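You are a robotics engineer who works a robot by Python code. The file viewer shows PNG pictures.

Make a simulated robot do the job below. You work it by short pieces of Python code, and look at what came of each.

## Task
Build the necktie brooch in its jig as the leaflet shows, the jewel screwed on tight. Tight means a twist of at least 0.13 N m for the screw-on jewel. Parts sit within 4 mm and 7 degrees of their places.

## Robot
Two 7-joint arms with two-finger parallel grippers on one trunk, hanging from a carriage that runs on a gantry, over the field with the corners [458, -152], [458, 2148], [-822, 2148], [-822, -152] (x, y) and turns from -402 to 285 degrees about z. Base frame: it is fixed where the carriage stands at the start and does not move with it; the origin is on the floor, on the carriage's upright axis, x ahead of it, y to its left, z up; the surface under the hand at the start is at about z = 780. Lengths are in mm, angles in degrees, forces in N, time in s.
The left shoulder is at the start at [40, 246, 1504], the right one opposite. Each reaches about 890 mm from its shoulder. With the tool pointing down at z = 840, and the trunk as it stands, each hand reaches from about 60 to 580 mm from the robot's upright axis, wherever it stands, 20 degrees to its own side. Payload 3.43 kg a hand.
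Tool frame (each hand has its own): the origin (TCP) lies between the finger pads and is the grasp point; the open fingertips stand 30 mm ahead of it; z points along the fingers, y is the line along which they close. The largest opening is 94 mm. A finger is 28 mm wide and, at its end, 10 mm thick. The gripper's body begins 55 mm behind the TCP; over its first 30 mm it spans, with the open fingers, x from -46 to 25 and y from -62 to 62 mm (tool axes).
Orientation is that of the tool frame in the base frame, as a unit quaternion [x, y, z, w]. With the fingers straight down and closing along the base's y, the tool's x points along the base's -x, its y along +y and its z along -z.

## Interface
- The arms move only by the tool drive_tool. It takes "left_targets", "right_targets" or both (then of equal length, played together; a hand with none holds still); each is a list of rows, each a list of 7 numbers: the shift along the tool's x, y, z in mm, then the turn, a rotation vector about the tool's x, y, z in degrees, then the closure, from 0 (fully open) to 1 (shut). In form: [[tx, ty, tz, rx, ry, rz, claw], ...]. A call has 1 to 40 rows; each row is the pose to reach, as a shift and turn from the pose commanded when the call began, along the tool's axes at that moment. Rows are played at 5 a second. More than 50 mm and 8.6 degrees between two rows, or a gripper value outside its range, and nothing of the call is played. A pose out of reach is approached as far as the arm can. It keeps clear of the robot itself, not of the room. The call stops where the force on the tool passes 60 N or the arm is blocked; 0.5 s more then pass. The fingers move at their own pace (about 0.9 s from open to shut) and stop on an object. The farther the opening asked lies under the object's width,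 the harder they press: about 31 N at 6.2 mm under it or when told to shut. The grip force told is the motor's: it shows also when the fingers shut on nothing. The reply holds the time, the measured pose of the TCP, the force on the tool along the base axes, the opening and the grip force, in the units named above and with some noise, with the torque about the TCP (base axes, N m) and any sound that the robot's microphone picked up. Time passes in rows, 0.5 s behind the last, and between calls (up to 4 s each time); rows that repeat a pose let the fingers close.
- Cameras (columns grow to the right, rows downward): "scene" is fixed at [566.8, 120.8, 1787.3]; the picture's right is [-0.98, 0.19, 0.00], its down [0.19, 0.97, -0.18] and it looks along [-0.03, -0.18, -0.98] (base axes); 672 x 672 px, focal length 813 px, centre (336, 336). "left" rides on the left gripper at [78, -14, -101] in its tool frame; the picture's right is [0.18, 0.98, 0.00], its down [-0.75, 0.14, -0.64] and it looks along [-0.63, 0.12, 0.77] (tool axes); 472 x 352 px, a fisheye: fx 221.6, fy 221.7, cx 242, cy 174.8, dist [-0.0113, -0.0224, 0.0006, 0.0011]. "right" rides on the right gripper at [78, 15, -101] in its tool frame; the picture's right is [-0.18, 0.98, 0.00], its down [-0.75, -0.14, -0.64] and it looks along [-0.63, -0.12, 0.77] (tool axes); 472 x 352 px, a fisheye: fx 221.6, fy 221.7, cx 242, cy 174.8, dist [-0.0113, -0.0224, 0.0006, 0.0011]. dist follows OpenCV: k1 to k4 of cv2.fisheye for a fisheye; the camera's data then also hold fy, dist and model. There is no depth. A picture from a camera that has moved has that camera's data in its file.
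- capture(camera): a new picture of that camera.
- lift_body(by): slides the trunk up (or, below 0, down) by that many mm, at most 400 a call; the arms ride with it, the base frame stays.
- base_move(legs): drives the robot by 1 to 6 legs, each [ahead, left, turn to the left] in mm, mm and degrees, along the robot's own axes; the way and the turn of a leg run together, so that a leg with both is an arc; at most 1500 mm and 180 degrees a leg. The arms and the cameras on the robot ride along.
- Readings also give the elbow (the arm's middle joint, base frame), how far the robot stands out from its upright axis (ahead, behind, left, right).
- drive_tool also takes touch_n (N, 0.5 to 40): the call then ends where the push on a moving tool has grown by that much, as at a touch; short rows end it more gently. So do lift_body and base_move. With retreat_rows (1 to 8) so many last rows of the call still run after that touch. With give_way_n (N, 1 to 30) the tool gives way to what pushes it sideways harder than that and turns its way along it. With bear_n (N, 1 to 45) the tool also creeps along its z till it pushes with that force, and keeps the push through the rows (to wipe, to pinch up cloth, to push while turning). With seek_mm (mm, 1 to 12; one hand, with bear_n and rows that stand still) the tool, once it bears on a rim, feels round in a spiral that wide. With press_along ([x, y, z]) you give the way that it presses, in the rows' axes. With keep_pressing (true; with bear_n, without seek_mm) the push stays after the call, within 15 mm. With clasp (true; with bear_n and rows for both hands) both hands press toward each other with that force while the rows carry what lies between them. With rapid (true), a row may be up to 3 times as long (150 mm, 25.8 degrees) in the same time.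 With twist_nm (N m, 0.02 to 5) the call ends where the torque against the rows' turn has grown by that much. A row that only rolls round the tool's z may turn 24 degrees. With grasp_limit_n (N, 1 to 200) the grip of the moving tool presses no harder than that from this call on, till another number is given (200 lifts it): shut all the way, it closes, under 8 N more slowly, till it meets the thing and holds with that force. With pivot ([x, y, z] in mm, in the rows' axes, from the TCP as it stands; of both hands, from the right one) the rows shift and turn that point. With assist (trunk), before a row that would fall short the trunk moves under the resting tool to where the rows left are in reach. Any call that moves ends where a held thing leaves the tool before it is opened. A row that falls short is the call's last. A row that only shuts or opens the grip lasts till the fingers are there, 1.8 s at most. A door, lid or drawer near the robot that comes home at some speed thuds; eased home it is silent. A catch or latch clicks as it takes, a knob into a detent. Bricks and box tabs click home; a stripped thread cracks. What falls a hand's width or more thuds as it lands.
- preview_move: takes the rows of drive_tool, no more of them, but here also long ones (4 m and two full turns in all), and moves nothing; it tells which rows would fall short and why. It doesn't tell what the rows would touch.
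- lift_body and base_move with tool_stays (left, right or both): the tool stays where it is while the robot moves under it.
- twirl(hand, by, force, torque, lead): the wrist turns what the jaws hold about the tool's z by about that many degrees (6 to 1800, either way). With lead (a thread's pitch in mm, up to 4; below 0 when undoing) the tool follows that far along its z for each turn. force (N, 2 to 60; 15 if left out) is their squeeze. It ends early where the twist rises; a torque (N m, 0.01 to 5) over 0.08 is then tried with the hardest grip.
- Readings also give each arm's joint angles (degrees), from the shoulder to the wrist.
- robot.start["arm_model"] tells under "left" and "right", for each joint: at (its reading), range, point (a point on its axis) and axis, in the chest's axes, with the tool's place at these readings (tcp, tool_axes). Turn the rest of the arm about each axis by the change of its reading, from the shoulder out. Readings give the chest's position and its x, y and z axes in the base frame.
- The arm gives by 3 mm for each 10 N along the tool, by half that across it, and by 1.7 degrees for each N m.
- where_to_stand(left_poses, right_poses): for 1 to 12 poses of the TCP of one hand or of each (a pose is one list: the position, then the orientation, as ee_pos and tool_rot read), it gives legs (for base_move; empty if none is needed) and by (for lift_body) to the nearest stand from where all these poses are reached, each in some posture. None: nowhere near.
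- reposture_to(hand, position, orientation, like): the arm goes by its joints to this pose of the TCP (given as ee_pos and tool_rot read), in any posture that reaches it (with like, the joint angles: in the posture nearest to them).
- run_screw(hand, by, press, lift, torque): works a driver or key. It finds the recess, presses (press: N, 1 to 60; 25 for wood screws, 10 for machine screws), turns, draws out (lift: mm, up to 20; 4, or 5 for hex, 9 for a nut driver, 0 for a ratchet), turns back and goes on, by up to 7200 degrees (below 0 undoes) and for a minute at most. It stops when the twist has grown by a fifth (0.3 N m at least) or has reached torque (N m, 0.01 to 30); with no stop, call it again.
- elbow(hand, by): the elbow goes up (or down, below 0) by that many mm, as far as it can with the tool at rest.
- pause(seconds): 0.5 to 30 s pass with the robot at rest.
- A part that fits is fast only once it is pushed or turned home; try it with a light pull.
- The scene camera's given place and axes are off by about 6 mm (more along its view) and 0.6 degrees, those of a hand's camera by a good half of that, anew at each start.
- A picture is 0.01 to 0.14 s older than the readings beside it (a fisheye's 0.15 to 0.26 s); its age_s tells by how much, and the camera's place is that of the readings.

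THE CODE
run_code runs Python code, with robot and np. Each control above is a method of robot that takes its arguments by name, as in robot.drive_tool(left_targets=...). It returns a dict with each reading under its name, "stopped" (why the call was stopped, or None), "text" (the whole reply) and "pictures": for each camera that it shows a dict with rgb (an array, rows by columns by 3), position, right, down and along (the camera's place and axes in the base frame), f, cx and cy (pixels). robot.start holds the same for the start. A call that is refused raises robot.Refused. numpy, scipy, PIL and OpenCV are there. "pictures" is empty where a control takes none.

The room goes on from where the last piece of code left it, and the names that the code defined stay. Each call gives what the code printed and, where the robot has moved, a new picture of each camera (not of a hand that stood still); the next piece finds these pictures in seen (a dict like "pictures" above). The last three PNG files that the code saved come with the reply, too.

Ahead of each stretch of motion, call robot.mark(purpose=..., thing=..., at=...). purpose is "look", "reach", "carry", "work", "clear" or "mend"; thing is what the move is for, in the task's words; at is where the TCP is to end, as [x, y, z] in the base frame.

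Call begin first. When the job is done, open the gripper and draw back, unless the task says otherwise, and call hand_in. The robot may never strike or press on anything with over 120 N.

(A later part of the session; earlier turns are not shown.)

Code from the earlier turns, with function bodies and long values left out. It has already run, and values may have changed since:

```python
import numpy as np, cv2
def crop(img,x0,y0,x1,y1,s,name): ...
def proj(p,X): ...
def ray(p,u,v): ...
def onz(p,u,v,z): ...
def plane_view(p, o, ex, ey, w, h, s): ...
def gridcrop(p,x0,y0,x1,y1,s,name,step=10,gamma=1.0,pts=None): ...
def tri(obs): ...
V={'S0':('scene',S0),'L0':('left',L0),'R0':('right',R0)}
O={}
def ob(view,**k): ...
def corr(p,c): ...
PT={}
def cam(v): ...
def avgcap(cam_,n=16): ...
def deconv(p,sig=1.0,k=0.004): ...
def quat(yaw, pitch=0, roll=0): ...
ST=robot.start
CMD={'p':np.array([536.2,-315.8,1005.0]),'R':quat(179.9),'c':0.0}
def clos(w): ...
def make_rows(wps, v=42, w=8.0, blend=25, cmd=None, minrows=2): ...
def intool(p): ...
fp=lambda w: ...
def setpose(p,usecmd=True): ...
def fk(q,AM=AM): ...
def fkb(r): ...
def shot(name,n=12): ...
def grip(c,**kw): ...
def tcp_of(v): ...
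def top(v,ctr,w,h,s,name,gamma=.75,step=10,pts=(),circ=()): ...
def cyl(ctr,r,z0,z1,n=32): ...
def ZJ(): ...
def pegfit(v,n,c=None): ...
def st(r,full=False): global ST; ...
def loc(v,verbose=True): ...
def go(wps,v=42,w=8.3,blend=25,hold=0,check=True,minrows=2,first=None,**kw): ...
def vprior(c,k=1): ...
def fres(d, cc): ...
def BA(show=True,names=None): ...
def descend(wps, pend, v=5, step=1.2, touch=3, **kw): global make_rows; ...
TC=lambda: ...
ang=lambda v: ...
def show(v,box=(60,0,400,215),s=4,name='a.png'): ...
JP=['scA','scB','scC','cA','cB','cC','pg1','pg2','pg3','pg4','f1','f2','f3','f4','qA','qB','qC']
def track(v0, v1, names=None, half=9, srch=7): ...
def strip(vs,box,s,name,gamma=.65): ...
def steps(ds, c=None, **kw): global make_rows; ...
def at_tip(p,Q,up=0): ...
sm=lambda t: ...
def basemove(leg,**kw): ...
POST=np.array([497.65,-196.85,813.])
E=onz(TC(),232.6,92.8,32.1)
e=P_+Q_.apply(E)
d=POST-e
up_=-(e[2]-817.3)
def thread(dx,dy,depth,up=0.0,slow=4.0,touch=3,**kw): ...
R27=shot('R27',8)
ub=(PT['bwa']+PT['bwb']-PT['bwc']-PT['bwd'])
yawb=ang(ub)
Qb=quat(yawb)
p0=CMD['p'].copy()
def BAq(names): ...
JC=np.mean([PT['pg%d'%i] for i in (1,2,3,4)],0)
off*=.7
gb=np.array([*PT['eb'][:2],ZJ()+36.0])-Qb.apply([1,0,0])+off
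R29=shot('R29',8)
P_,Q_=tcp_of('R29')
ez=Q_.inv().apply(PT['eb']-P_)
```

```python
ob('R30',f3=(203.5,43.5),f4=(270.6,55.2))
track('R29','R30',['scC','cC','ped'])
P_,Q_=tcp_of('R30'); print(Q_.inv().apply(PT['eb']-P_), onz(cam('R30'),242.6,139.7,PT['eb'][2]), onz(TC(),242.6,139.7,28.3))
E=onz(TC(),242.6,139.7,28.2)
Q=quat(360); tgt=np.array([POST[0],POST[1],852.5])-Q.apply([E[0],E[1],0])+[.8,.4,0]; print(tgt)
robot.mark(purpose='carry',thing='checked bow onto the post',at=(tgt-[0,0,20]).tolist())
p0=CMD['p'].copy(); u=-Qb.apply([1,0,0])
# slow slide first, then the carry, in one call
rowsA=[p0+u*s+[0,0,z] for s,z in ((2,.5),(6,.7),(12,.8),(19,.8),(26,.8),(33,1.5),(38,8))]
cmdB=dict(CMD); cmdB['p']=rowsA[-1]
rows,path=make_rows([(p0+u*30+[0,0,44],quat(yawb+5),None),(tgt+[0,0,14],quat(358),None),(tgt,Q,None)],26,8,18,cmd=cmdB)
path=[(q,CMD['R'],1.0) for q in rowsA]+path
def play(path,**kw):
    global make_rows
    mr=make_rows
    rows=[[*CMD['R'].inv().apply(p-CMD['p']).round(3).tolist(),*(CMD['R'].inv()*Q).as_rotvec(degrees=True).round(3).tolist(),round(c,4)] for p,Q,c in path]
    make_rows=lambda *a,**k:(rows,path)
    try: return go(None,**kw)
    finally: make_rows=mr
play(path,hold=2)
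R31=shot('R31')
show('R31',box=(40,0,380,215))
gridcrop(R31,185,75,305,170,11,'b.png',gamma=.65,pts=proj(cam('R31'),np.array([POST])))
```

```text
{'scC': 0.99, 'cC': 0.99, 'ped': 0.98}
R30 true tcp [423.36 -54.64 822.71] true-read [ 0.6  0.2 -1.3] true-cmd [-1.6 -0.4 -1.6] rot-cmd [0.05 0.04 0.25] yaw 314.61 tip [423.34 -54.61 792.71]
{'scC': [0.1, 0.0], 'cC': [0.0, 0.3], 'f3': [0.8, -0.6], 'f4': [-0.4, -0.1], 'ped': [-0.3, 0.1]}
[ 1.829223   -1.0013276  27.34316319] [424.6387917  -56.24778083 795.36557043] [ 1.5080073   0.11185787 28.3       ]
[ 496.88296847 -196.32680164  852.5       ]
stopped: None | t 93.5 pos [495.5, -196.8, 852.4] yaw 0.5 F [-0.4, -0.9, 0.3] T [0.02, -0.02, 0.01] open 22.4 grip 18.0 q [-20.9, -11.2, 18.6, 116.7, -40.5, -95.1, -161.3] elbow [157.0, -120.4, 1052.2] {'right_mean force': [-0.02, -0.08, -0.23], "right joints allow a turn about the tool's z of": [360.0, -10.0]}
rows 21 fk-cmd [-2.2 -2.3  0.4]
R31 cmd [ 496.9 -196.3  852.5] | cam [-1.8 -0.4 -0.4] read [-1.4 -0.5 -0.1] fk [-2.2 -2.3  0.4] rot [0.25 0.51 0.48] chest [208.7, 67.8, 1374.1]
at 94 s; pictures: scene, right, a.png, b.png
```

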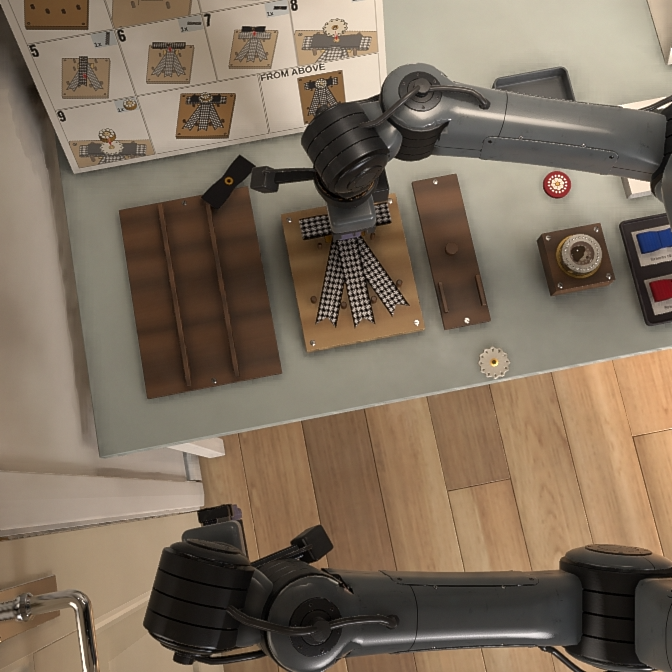

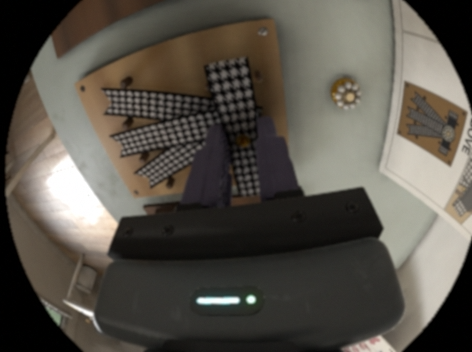

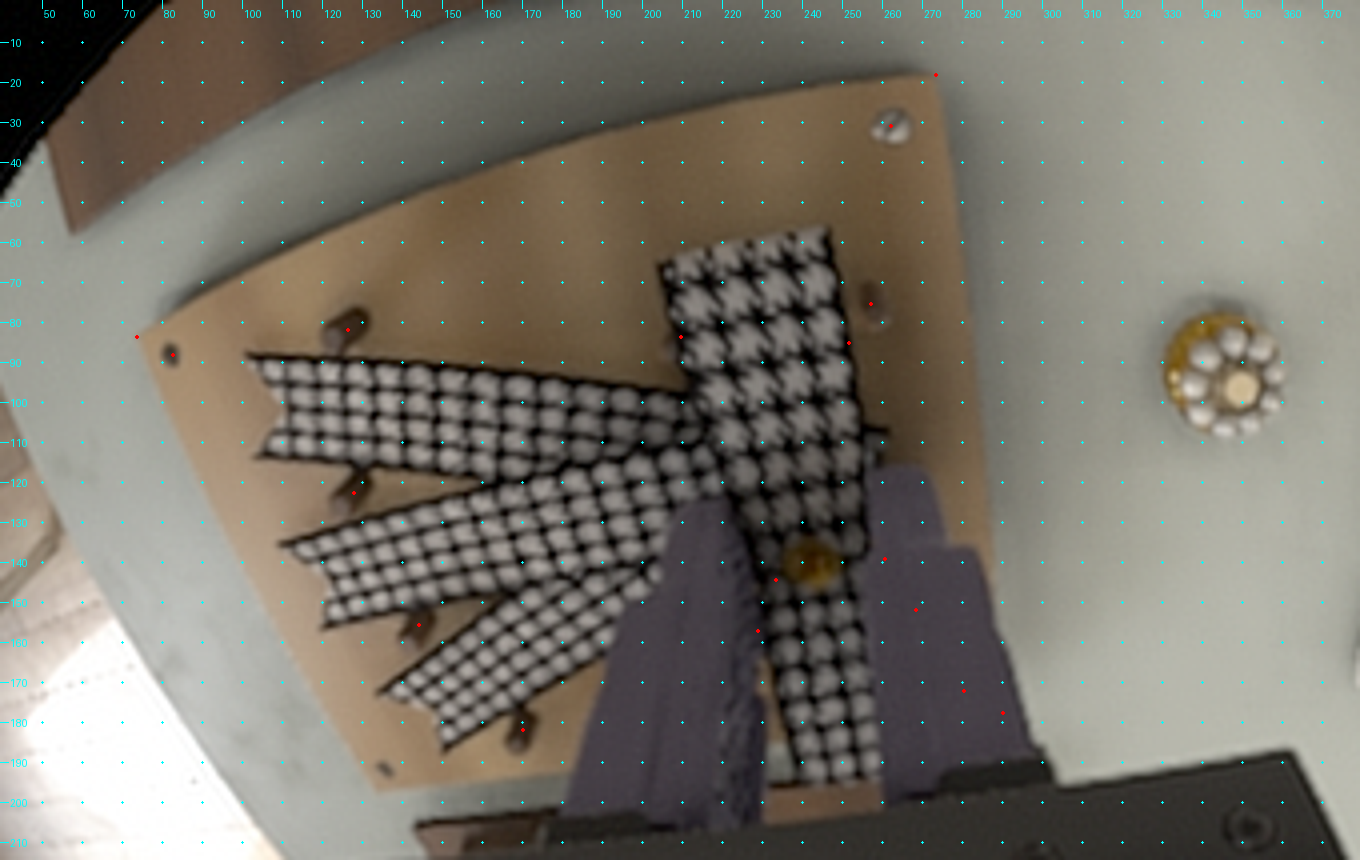

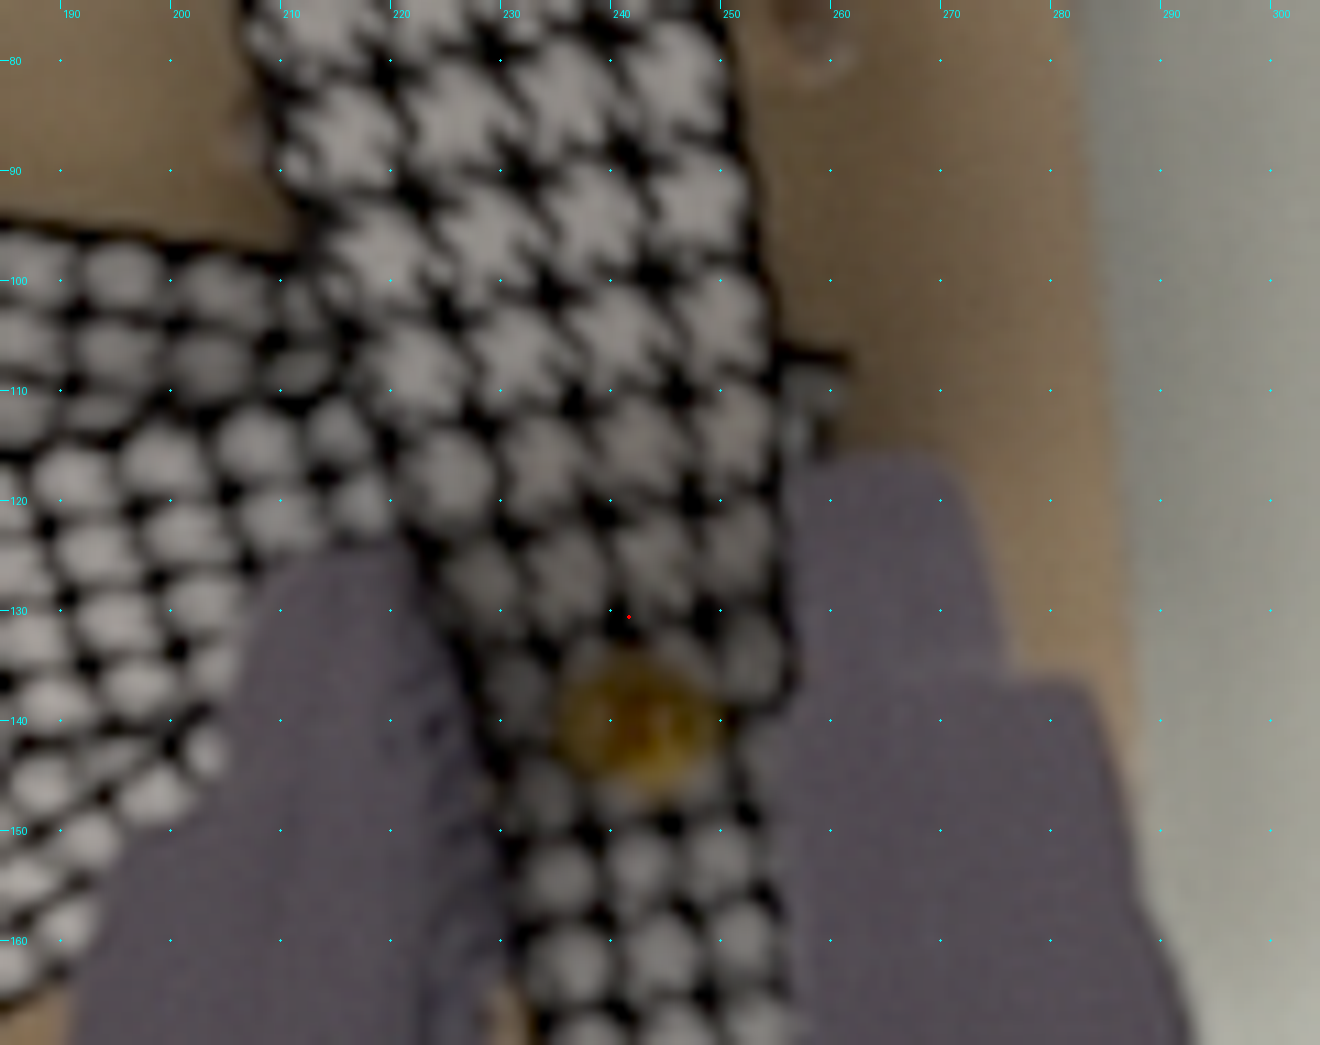

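```python
ob('R31',scA=(262.3,31),scC=(82,88),cA=(274,17.4),cC=(73.8,83.3),pg1=(257.7,76.1),f1=(126,81.8),f4=(169.7,181.6),jew=(349.6,96.8),scD=(135.8,191.8),cD=(133.3,197.3),trD=(57,58))
S8=avgcap('scene',8); V['S8']=('scene',S8)
loc('R31'); P_,Q_=tcp_of('R31')
for z in (27,28,29,30):
    a=(onz(TC(),203.5,65.3,z)+onz(TC(),247,55.8,z))/2; b=onz(TC(),251,195.3,z); E=onz(TC(),242.5,139.9,z)
    print(z,a.round(1),b.round(1),E.round(2),'half',(a[0]-b[0])/2,'mid',(a[0]+b[0])/2,(P_+Q_.apply(E)).round(2))
top('S8',[498,-197,823],140,60,9,'a.png',pts=[POST[:2]])
gridcrop(S8,270,290,440,390,7,'b.png')
top('S0',[425,-55,794.5],130,130,8,'c.png')
```

```text
R31 true tcp [ 495.18 -197.48  851.92] true-read [-0.2 -0.1 -0.6] true-cmd [-1.7 -1.2 -0.6] rot-cmd [0.32 0.55 0.62] yaw 0.62 tip [ 494.88 -197.31  821.92]
{'scA': [0.2, -0.1], 'scC': [0.4, -0.0], 'cA': [-0.1, 0.6], 'cC': [-0.4, 0.0], 'pg1': [-0.4, -0.6], 'f1': [0.1, -0.1], 'f4': [0.3, 0.3], 'jew': [-0.2, 0.0]}
27 [57.6  0.4 27. ] [-51.5  -2.7  27. ] [ 2.13  0.16 27.  ] half 54.57811462370188 mid 3.0495213497658717 [ 497.05 -197.47  824.9 ]
28 [57.5  0.3 28. ] [-52.5  -2.9  28. ] [ 1.54  0.05 28.  ] half 54.9992115157753 mid 2.4652523511686724 [ 496.44 -197.36  823.91]
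29 [57.3  0.2 29. ] [-53.5  -3.   29. ] [ 0.95 -0.07 29.  ] half 55.4203084078487 mid 1.8809833525714836 [ 495.84 -197.24  822.91]
30 [57.1  0.1 30. ] [-54.5  -3.2  30. ] [ 0.36 -0.18 30.  ] half 55.8414052999221 mid 1.296714353974295 [ 495.24 -197.13  821.92]
at 94 s; pictures: a.png, b.png, c.png
```

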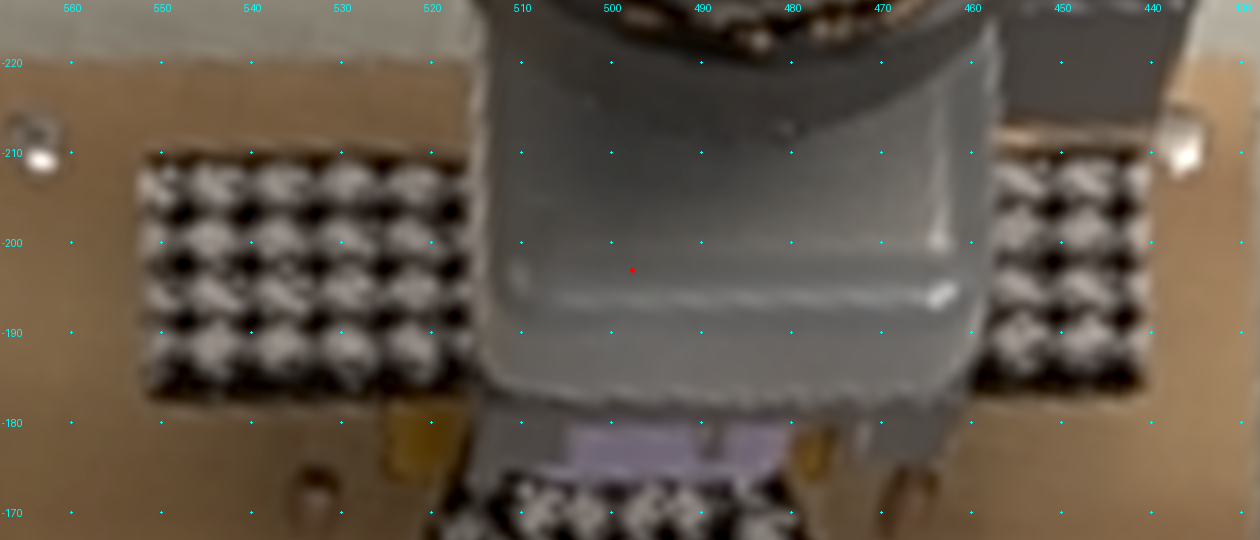

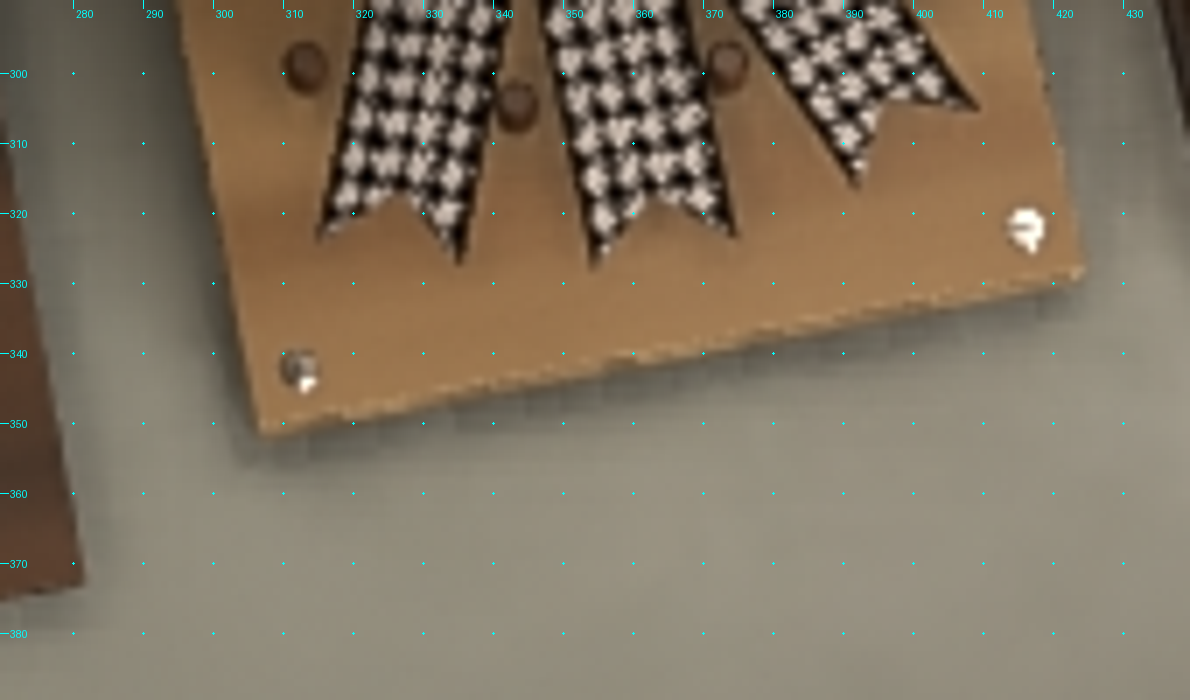

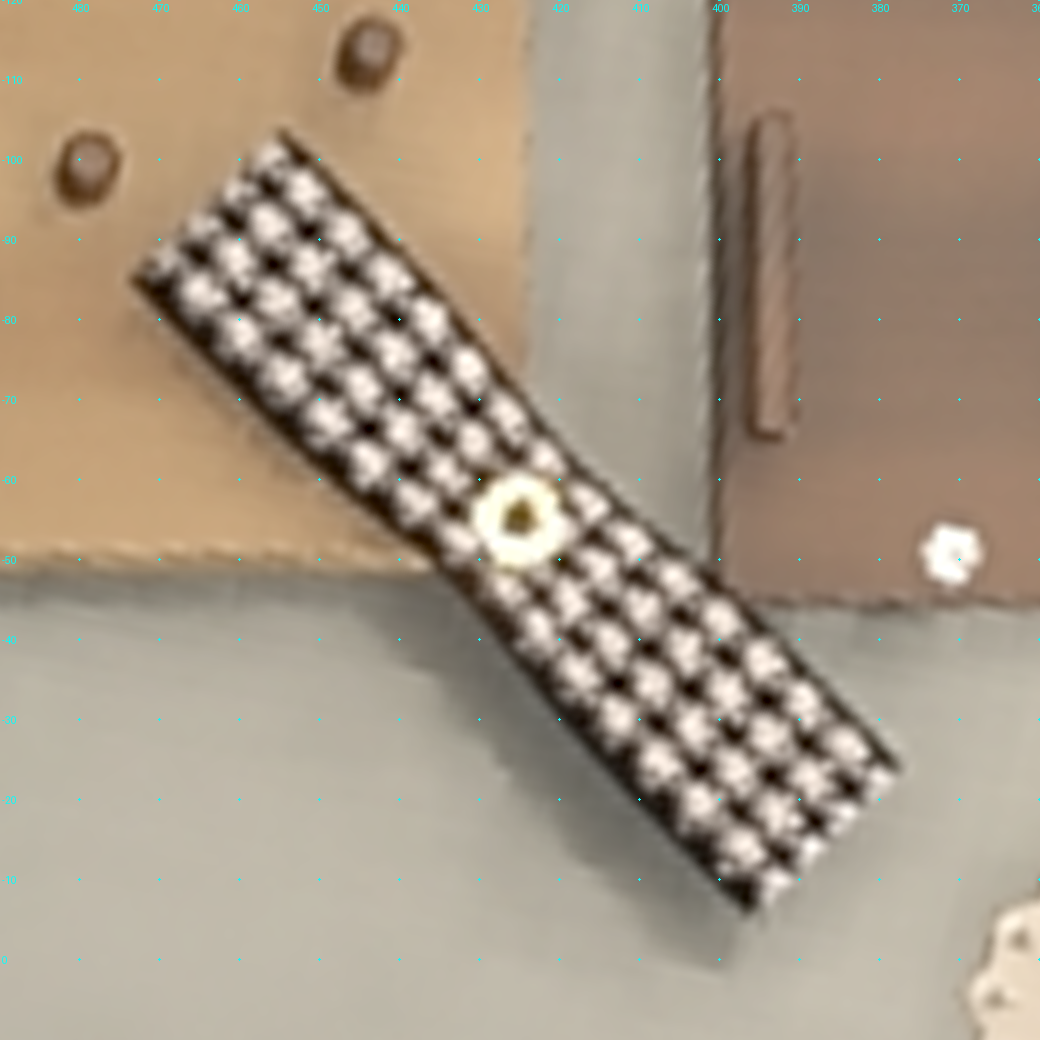

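```python
ob('S8',scD=(416.2,322.1),cD=(424.5,328.2),trD=(282,373.3))
E=onz(TC(),242.5,139.9,28)
r=thread(1.15,0.5,24,up=-2.4,slow=5.5)
R32=shot('R32',8); track('R31','R32',JP+['jew'])
P_,Q_=tcp_of('R32'); print('eyelet',P_+Q_.apply(E))
show('R32',box=(40,0,380,215))
gridcrop(R32,185,75,305,170,11,'b.png',gamma=.65,pts=proj(cam('R32'),np.array([POST])))
```

```text
stopped: None | t 97.1 pos [497.1, -195.1, 828.8] yaw 0.3 F [-0.3, -0.2, 0.8] T [0.01, 0.0, -0.02] open 22.4 grip 18.0 q [-21.1, -7.0, 15.6, 112.4, -40.0, -91.0, -157.3] elbow [156.6, -144.2, 1050.5] {"right joints allow a turn about the tool's z of": [360.0, -40.0]}
rows 17 fk-cmd [-1.1 -0.9  1. ]
R32 cmd [ 498.  -195.8  828.5] | cam [-1.2  1.   1.5] read [-0.9  0.7  0.3] fk [-1.1 -0.9  1. ] rot [0.17 0.47 0.43] chest [208.7, 67.6, 1374.2]
{'scA': 0.92, 'scC': 0.99, 'cA': 0.98, 'cC': 0.99, 'f1': 0.97, 'f4': 0.97, 'jew': 0.95}
R32 true tcp [ 496.99 -196.17  828.96] true-read [-0.2 -0.3 -0.3] true-cmd [-1.  -0.3  0.5] rot-cmd [0.28 0.47 0.61] yaw 0.61 tip [ 496.74 -196.02  798.97]
{'scA': [-0.1, -0.1], 'scC': [0.4, -0.2], 'cA': [0.1, 0.5], 'cC': [-0.4, -0.1], 'f1': [-0.2, 0.1], 'f4': [0.3, 0.2], 'jew': [-0.1, -0.3]}
eyelet [ 498.29554283 -196.06325021  800.95329453]
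at 97 s; pictures: scene, right, a.png, b.png
```

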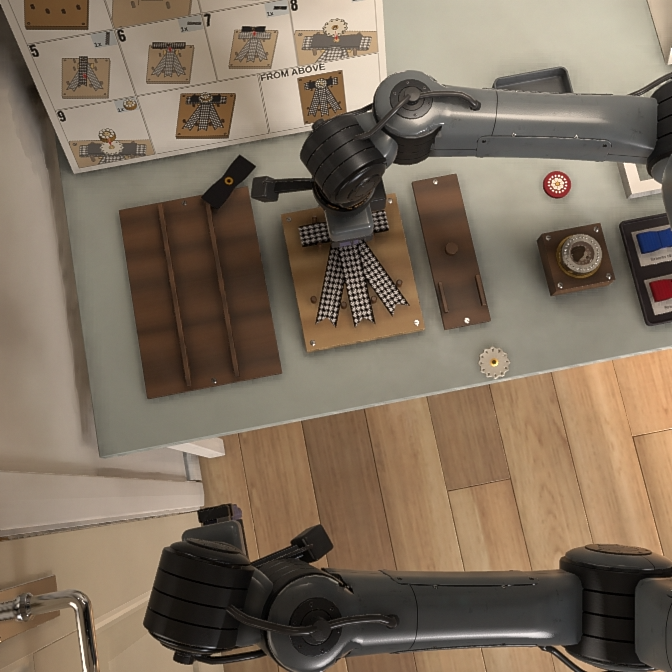

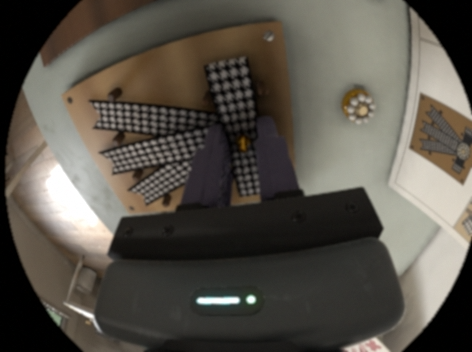

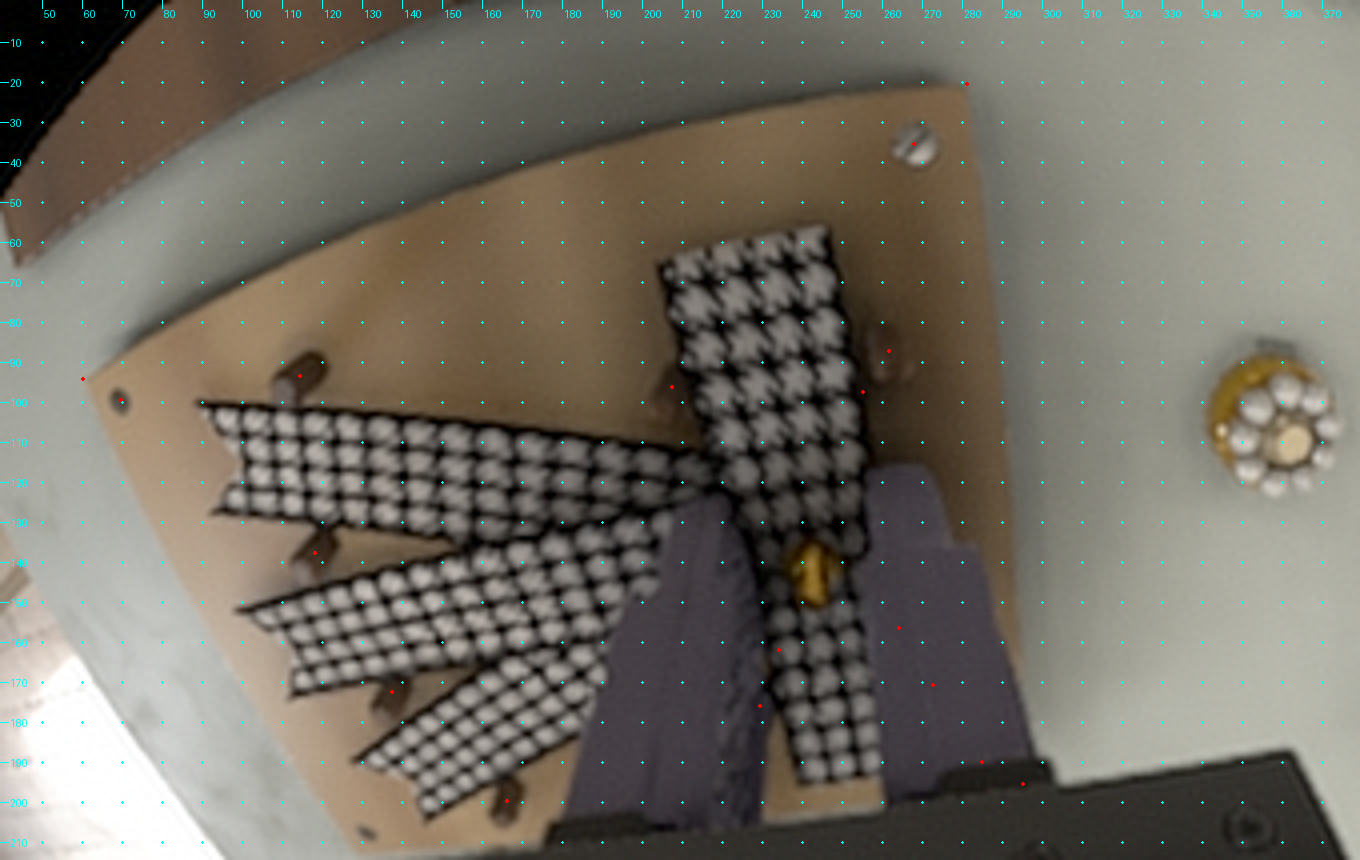

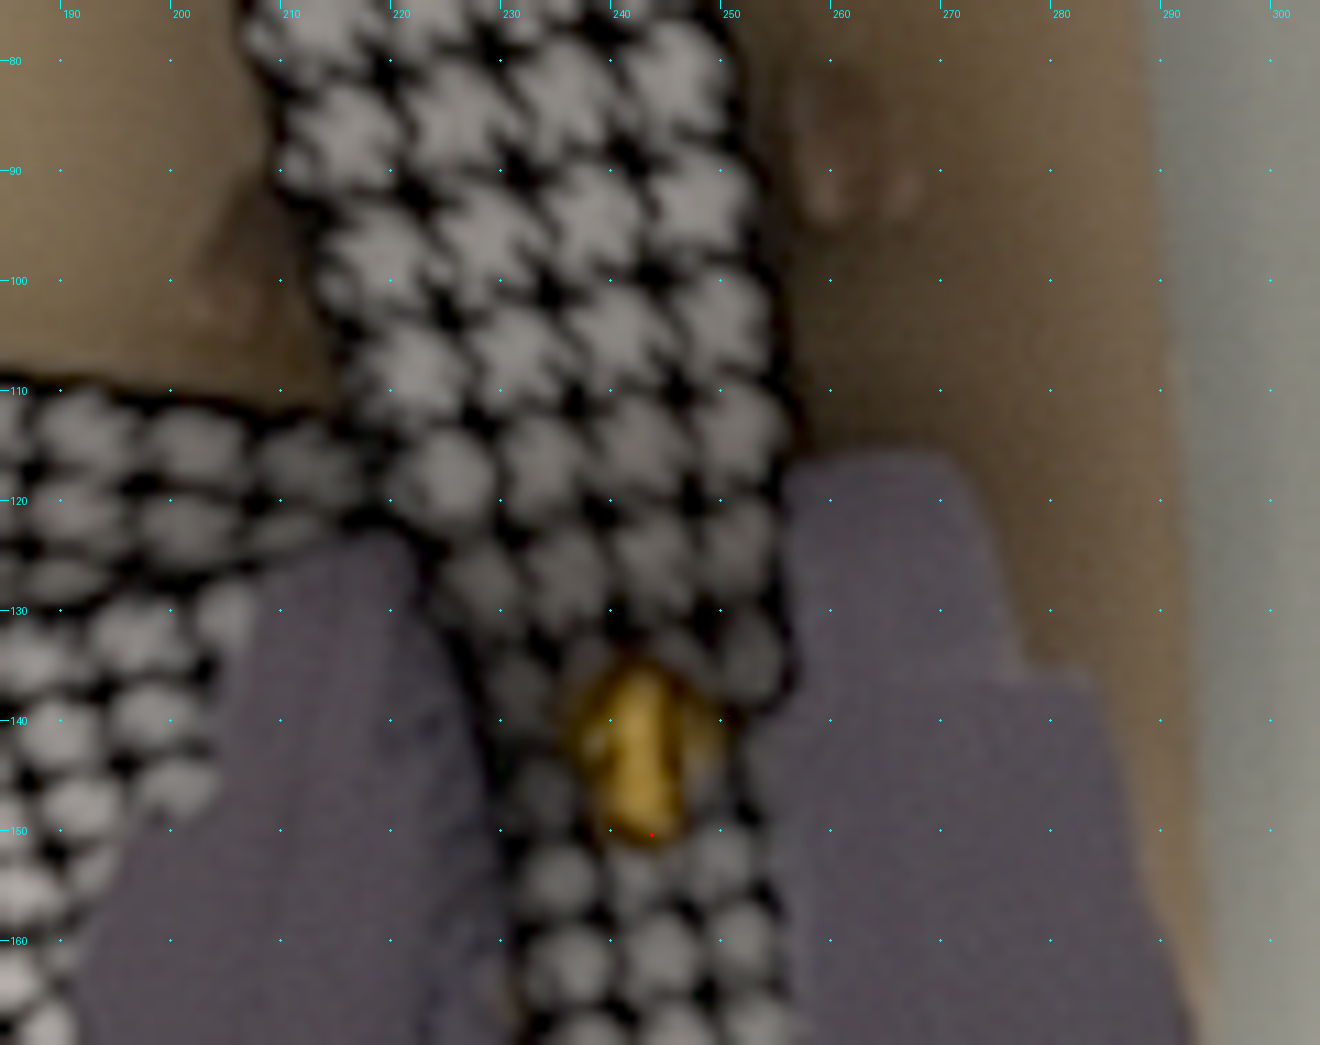

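```python
BAq(['ek','ka','kb','kc','kd','cA','trB'])
uk=(PT['kc']+PT['kd']-PT['ka']-PT['kb'])/2; yawk=ang(uk); pk_=np.degrees(np.arcsin(uk[2]/np.linalg.norm(uk))); print(yawk,pk_,np.linalg.norm(uk))
p0=CMD['p'].copy()
for Qk in (quat(yawk,9.3),quat(yawk+180,-9.3)):
    hv=lambda h:PT['ek']-Qk.apply([1.5,0,h])+[.8,.4,0]
    wps=[(p0+[0,0,36],None,clos(34)),(hv(72),Qk,clos(36)),(hv(52),Qk,None)]
    t=robot.preview_move(right_targets=make_rows(wps+[(hv(28),Qk,None)],28,8.3,14)[0])['text']; print(t)
    if 'every row is in reach' in t: break
robot.mark(purpose='clear',thing='checked bow',at=CMD['p'].tolist())
grip(clos(32))
robot.mark(purpose='reach',thing='black bow',at=hv(30).tolist())
go(wps,v=28,blend=14,hold=1)
R33=shot('R33'); S9=avgcap('scene',6)
gridcrop(R33,70,0,420,215,4,'a.png',gamma=.6,pts=proj(cam('R33'),np.array([PT[k] for k in JP+['ek','ka','kb','kc','kd','trA','trB','jew']])))
top('R33',[631,-290,788],110,110,9,'b.png',gamma=.55)
```

```text
right [-0.01  0.78 -1.93 -0.14 -0.21 -0.16] +- [0.21 0.64 0.74 0.07 0.08 0.08]
cA [ 573.2 -232.9  788.8] [0.3 0.3 1. ] {}
ek [ 630.9 -289.8  789.7] [0.5 0.4 1.2] {}
trB [ 608. -281.  780.] [0.5 0.4 1.2] {}
ka [ 611.4 -326.1  781. ] [0.5 0.6 1.4] {}
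kb [ 593.7 -306.6  779.7] [0.5 0.5 1.3] {}
kc [ 668.6 -272.   795.5] [0.5 0.5 1.2] {}
kd [ 652.1 -253.2  793.1] [0.5 0.5 1.3] {}
42.92989975221841 10.028153331215 80.11745025267332
right hand would fall short: row 3, 4, 5, 6, 7, 8, 9, 10, 11 (row 3: the arm would meet the robot's body; short by 10.0 mm and 3.0 degrees; another posture of the arm reaches the last pose; with assist the robot looks for a place from which the rows are in reach)
every row is in reach
stopped: None | t 98.0 pos [496.7, -194.6, 828.9] yaw 0.3 F [0.1, 0.3, 0.9] T [0.01, 0.01, 0.03] open 31.4 grip 0.1 q [-21.3, -6.9, 15.5, 112.5, -40.0, -90.9, -157.2] elbow [156.8, -146.5, 1048.9] {'right_mean force': [0.67, -0.07, 1.96], "right joints allow a turn about the tool's z of": [360.0, -40.0]}
stopped: None | t 102.7 pos [626.9, -293.1, 839.9] yaw 223.3 F [-0.4, 0.0, 0.6] T [-0.01, -0.03, 0.03] open 34.4 grip 0.1 q [2.0, -8.3, 25.4, 95.4, 16.9, -91.0, -85.8] elbow [290.3, -141.0, 1034.4] {"right joints allow a turn about the tool's z of": [310.0, -170.0]}
rows 22 fk-cmd [-1.7  0.8 -2.1]
R33 cmd [ 626.6 -294.2  841.2] | cam [ 0.5  0.3 -2.7] read [ 0.3  1.1 -1.3] fk [-1.7  0.8 -2.1] rot [0.13 0.54 0.47] chest [208.8, 67.7, 1374.4]
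at 103 s; pictures: scene, right, a.png, b.png
```

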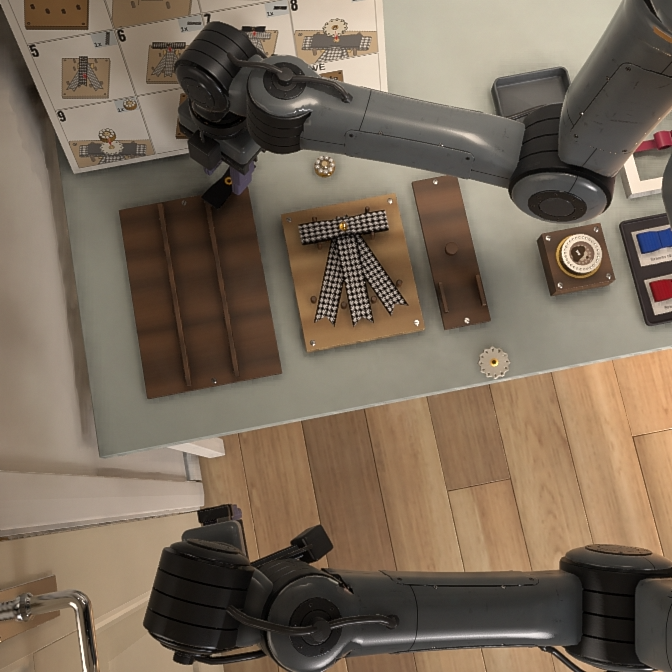

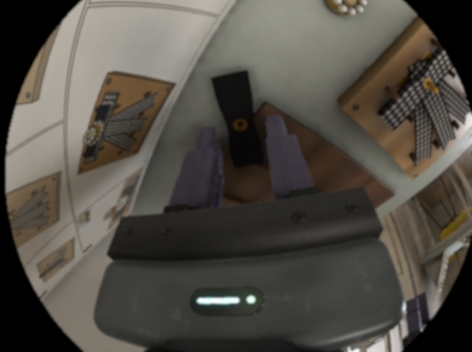

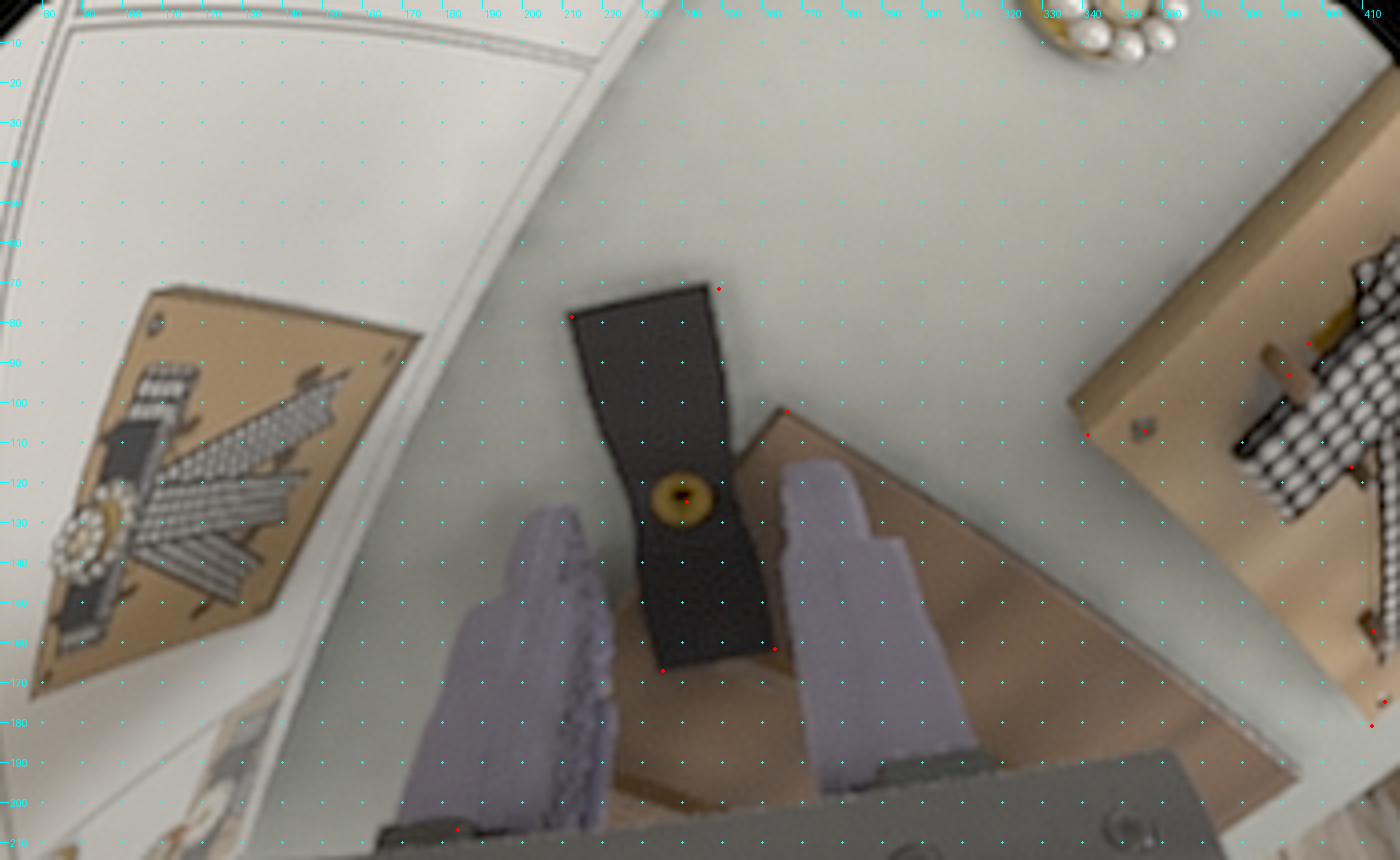

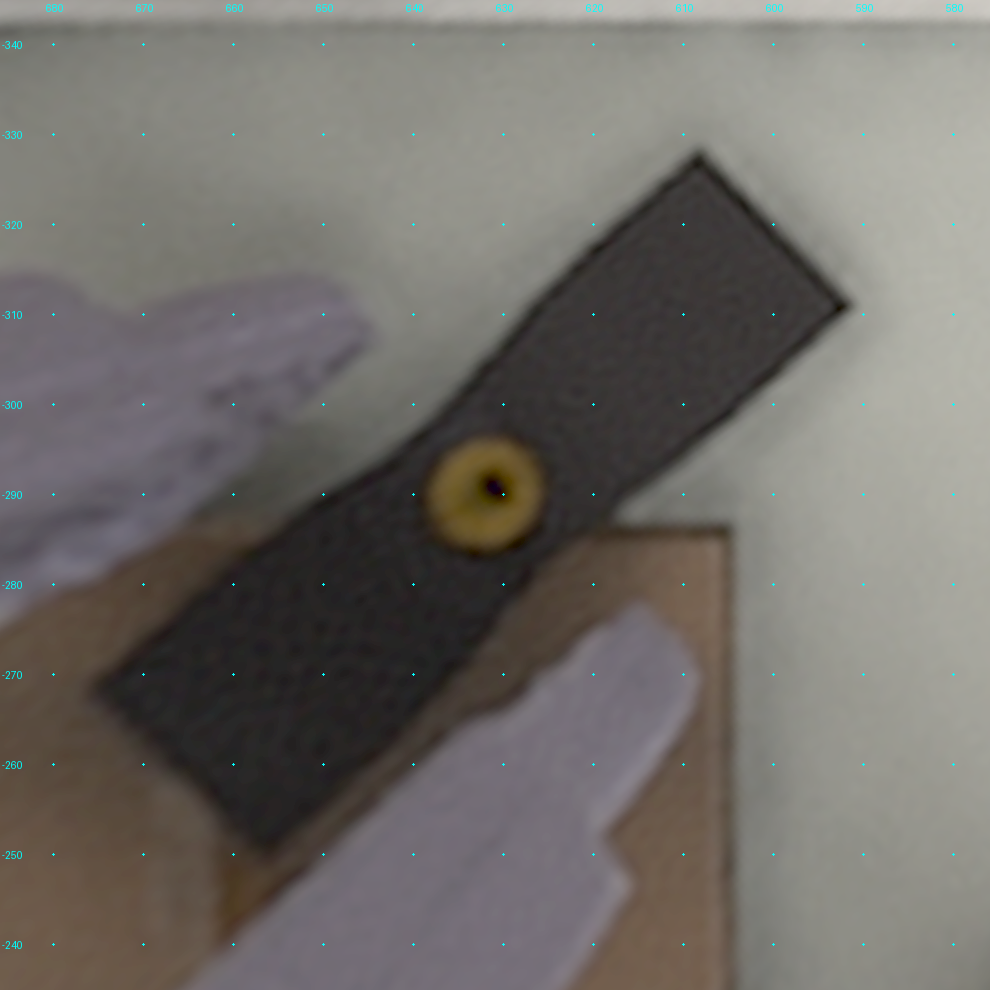

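```python
ob('R33',ek=(240.1,124.2),ka=(211.3,78),kb=(246.6,70),kc=(234.7,167),kd=(263.1,161.6),trB=(264.6,101),trD=(394.5,193.2),scA=(355.2,106.8),cA=(340.4,108),pg1=(391.2,92.7),jb=(336.6,99.8))
BAq(['ek','ka','kb','kc','kd','cA','trB','R33'])
P_,Q_=tcp_of('R33'); print([Q_.inv().apply(PT[k]-P_).round(1) for k in ('ek','ka','kb','kc','kd','trB')]); off=CMD['p']-P_; print(off)
dQ=(CMD['R']*Q_.inv()); Qk2=dQ*quat(yawk+180,-9.6); Qt=quat(yawk+180,-9.6)
hv=lambda h:PT['ek']-Qt.apply([1.5,0,h])+off*.7
r=descend([(hv(32),Qk2,clos(30))],hv(22),step=1.1)
R34=shot('R34',8); track('R33','R34',['ka','kb','kc','trB','trD','scA','cA','ek'])
P_,Q_=tcp_of('R34'); ez=Q_.inv().apply(PT['ek']-P_); print([Q_.inv().apply(PT[k]-P_).round(1) for k in ('ek','ka','kb','kc','kd','trB')])
if ez[2]<33 and abs(ez[1])<2.5:
    grip(1.0,grasp_limit_n=20)
    R35=shot('R35',8)
    gridcrop(R35,170,50,320,210,7,'a.png',gamma=.5)
else: gridcrop(R34,150,20,340,215,6,'a.png',gamma=.6)
```

```text
right [-0.02  0.72 -1.88 -0.15 -0.2  -0.14] +- [0.2  0.64 0.72 0.07 0.08 0.08]
cA [ 573.2 -232.9  788.8] [0.2 0.2 1. ] {}
ek [ 630.9 -289.9  789.5] [0.4 0.4 1.1] {}
trB [ 608.3 -281.4  779.1] [0.4 0.3 1.1] {}
ka [ 611.5 -326.3  780.8] [0.5 0.4 1.2] {}
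kb [ 594.1 -307.4  778. ] [0.4 0.4 1.2] {}
kc [ 668.4 -271.9  795.8] [0.5 0.4 1.1] {}
kd [ 651.7 -253.   793.7] [0.4 0.4 1.1] {}
R33 [ 626.  -292.8  839.8] [-0.1  0.8  0.2] [ 0.14 -0.03  0.15]
[array([ 2.5, -1.7, 50.5]), array([ 42.5, -14.8,  52.8]), array([42.5, 10.8, 55.9]), array([-37.6, -14.4,  50.4]), array([-38.1,  10.7,  52.9]), array([14.6, 19.9, 59.3])]
[ 0.61147512 -1.36362165  1.48558718]
stopped: stopped in row 11 (right hand): the force on the tool changed by as much as was asked; the commanded pose now lies on the row's line, as far along as the tool got | t 105.5 pos [628.3, -292.8, 817.2] yaw 222.6 F [-0.6, -0.6, 0.6] T [0.01, 0.0, -0.05] open 30.9 grip 0.1 q [2.8, -9.8, 27.8, 92.0, 16.0, -86.4, -86.4] elbow [295.5, -134.0, 1040.4] {"right joints allow a turn about the tool's z of": [100.0, -220.0]}
rows 16 cmd now [ 629.1 -292.9  817.5]
R34 cmd [ 629.1 -292.9  817.5] | cam [0.6 0.5 0.6] read [-0.8  0.1 -0.3] fk [-2.5 -1.  -0.2] rot [0.15 0.43 0.21] chest [208.7, 67.8, 1374.4]
{'scA': 0.92, 'cA': 0.97, 'ek': 0.95, 'ka': 1.0, 'kb': 1.0, 'kc': 0.95, 'trD': 0.99}
R34 true tcp [ 628.   -292.78  817.7 ] true-read [-0.   0.4  0.2] true-cmd [-1.1  0.2  0.2] rot-cmd [0.17 0.36 0.49] yaw 222.83 tip [ 631.75 -289.43  788.13]
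{'scA': [-0.0, -0.6], 'cA': [0.2, 0.1], 'ek': [-0.4, -0.0], 'ka': [0.4, 0.1], 'kb': [0.1, 0.1], 'kc': [-0.4, -0.0], 'trD': [0.2, -0.0]}
[array([ 0.7,  0.3, 28.5]), array([ 40.6, -13.2,  30.6]), array([40.9, 12.4, 33.3]), array([-39.5, -12. ,  29. ]), array([-39.8,  13.2,  31.1]), array([13.1, 21.9, 36.9])]
stopped: None | t 106.3 pos [628.8, -292.9, 817.5] yaw 222.6 F [-0.1, 0.1, -0.1] T [0.02, -0.03, 0.03] open 23.6 grip 17.8 q [2.9, -9.7, 27.6, 91.9, 16.1, -86.5, -86.3] elbow [295.1, -137.5, 1038.5] {'right_mean force': [-0.23, 0.23, 0.53], "right joints allow a turn about the tool's z of": [100.0, -220.0]}
R35 cmd [ 629.1 -292.9  817.5] | cam [ 1.1  0.6 -0.2] read [-0.3  0.  -0. ] fk [-1.4 -0.4  0.2] rot [0.14 0.55 0.2 ] chest [208.7, 67.8, 1374.4]
at 106 s; pictures: scene, right, a.png
```

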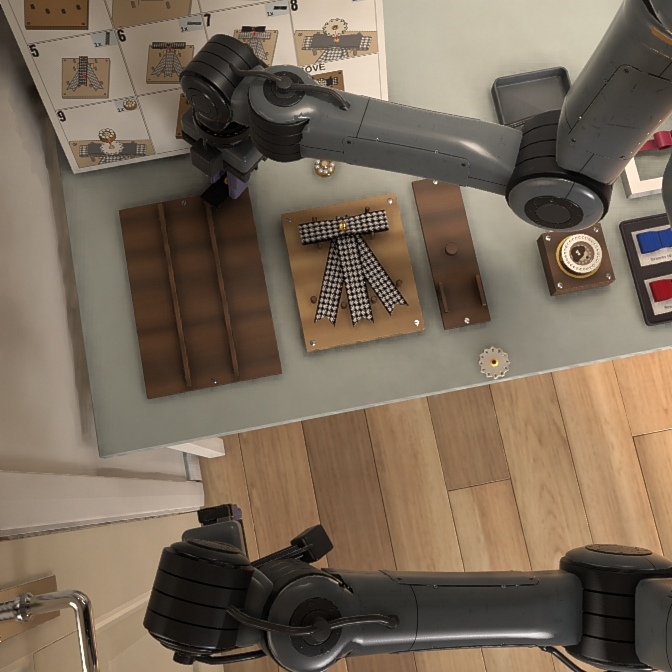

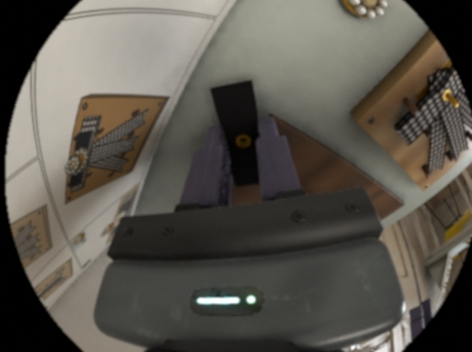

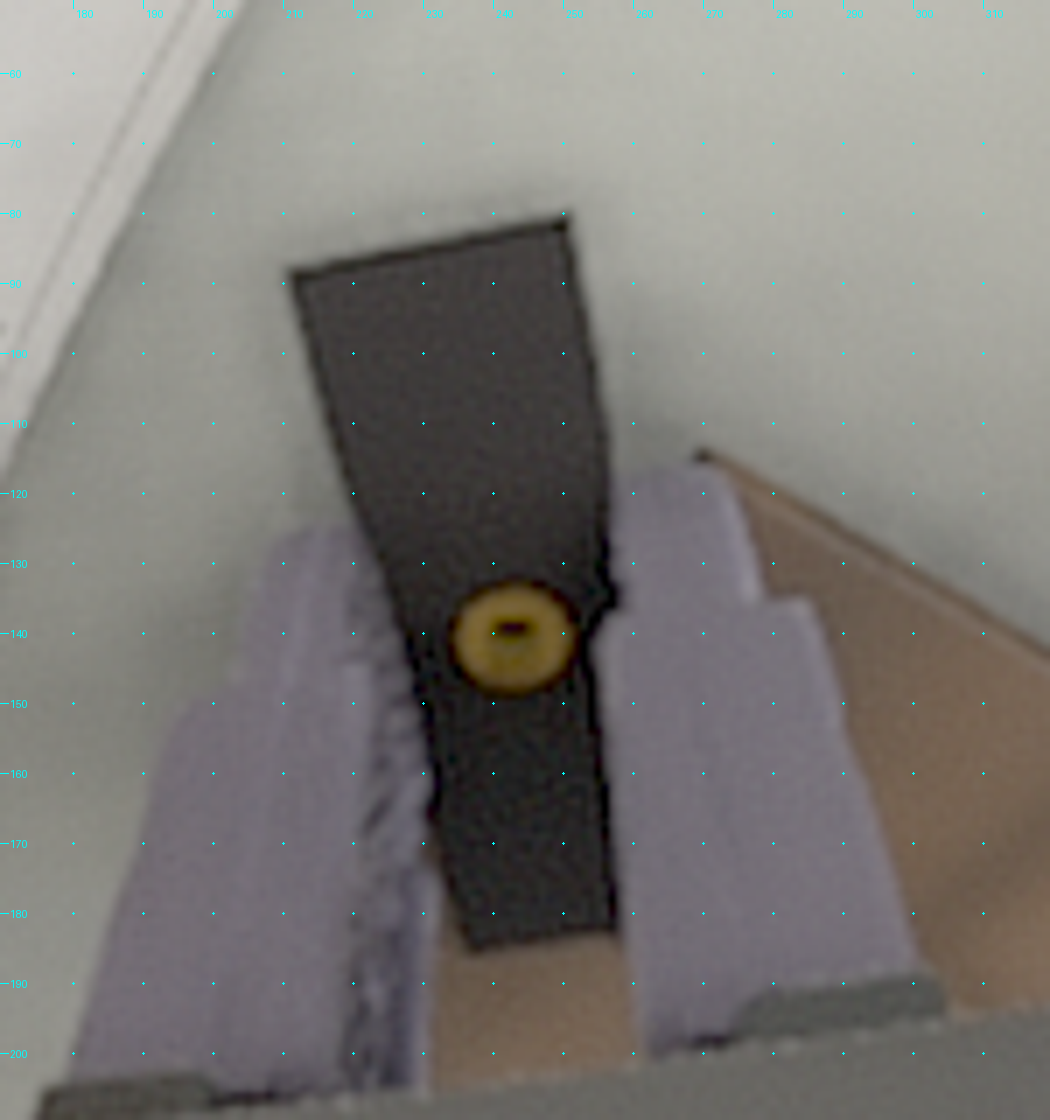

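```python
print('after',onz(TC(),210.5,88,31).round(2),onz(TC(),250.8,80,31).round(2),onz(TC(),236.3,185.8,30).round(2),onz(TC(),257,183.2,30).round(2))
print('before',onz(TC(),*O['ka']['R34'],31).round(2),onz(TC(),*O['kb']['R34'],31).round(2),onz(TC(),*O['kc']['R34'],30).round(2))
strip(['R34','R35'],(195,70,285,195),7,'c.png',gamma=.5)
E=onz(TC(),243,140.7,28.5); print(E)
Q=quat(179.7); tgt=np.array([POST[0],POST[1],852.5])-Q.apply([E[0],E[1],0])+[.8,0,0]; print(tgt)
robot.mark(purpose='carry',thing='black bow onto the post',at=(tgt-[0,0,19]).tolist())
p0=CMD['p'].copy()
go([(p0+[-4,6,46],quat(216,-5),None),(tgt+[0,0,14],quat(181),None),(tgt,Q,None)],v=24,blend=20,hold=2)
R36=shot('R36'); S10=avgcap('scene',8); V['S10']=('scene',S10)
show('R36',box=(110,0,440,215))
top('S10',[498,-197,822.5],140,60,9,'b.png',pts=[POST[:2]])
```

```text
after [ 41.26 -12.71  31.  ] [41.5 12.7 31. ] [-41.45 -13.18  30.  ] [-41.7    3.87  30.  ]
before [ 40.62 -13.51  31.  ] [41.66 12.42 31.  ] [-40.52 -11.89  30.  ]
[ 0.5484004   0.21719512 28.5       ]
[ 498.99725566 -197.07006355  852.5       ]
stopped: None | t 109.0 pos [498.2, -198.7, 855.8] yaw 180.2 F [0.4, 0.7, 0.7] T [0.0, 0.02, -0.04] open 23.5 grip 18.3 q [-22.0, 7.3, -9.2, 116.6, 40.7, -95.4, -29.3] elbow [150.2, -216.3, 1051.0] {'right_mean force': [0.64, -0.31, -0.31], "right joints allow a turn about the tool's z of": [220.0, -190.0]}
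rows 13 fk-cmd [-1.9 -1.5  1.9]
R36 cmd [ 499.  -197.1  852.5] | cam [-0.8  1.   0.5] read [-0.8 -1.6  3.3] fk [-1.9 -1.5  1.9] rot [0.19 0.54 0.49] chest [208.7, 67.8, 1374.4]
at 109 s; pictures: scene, right, c.png, a.png, b.png
```

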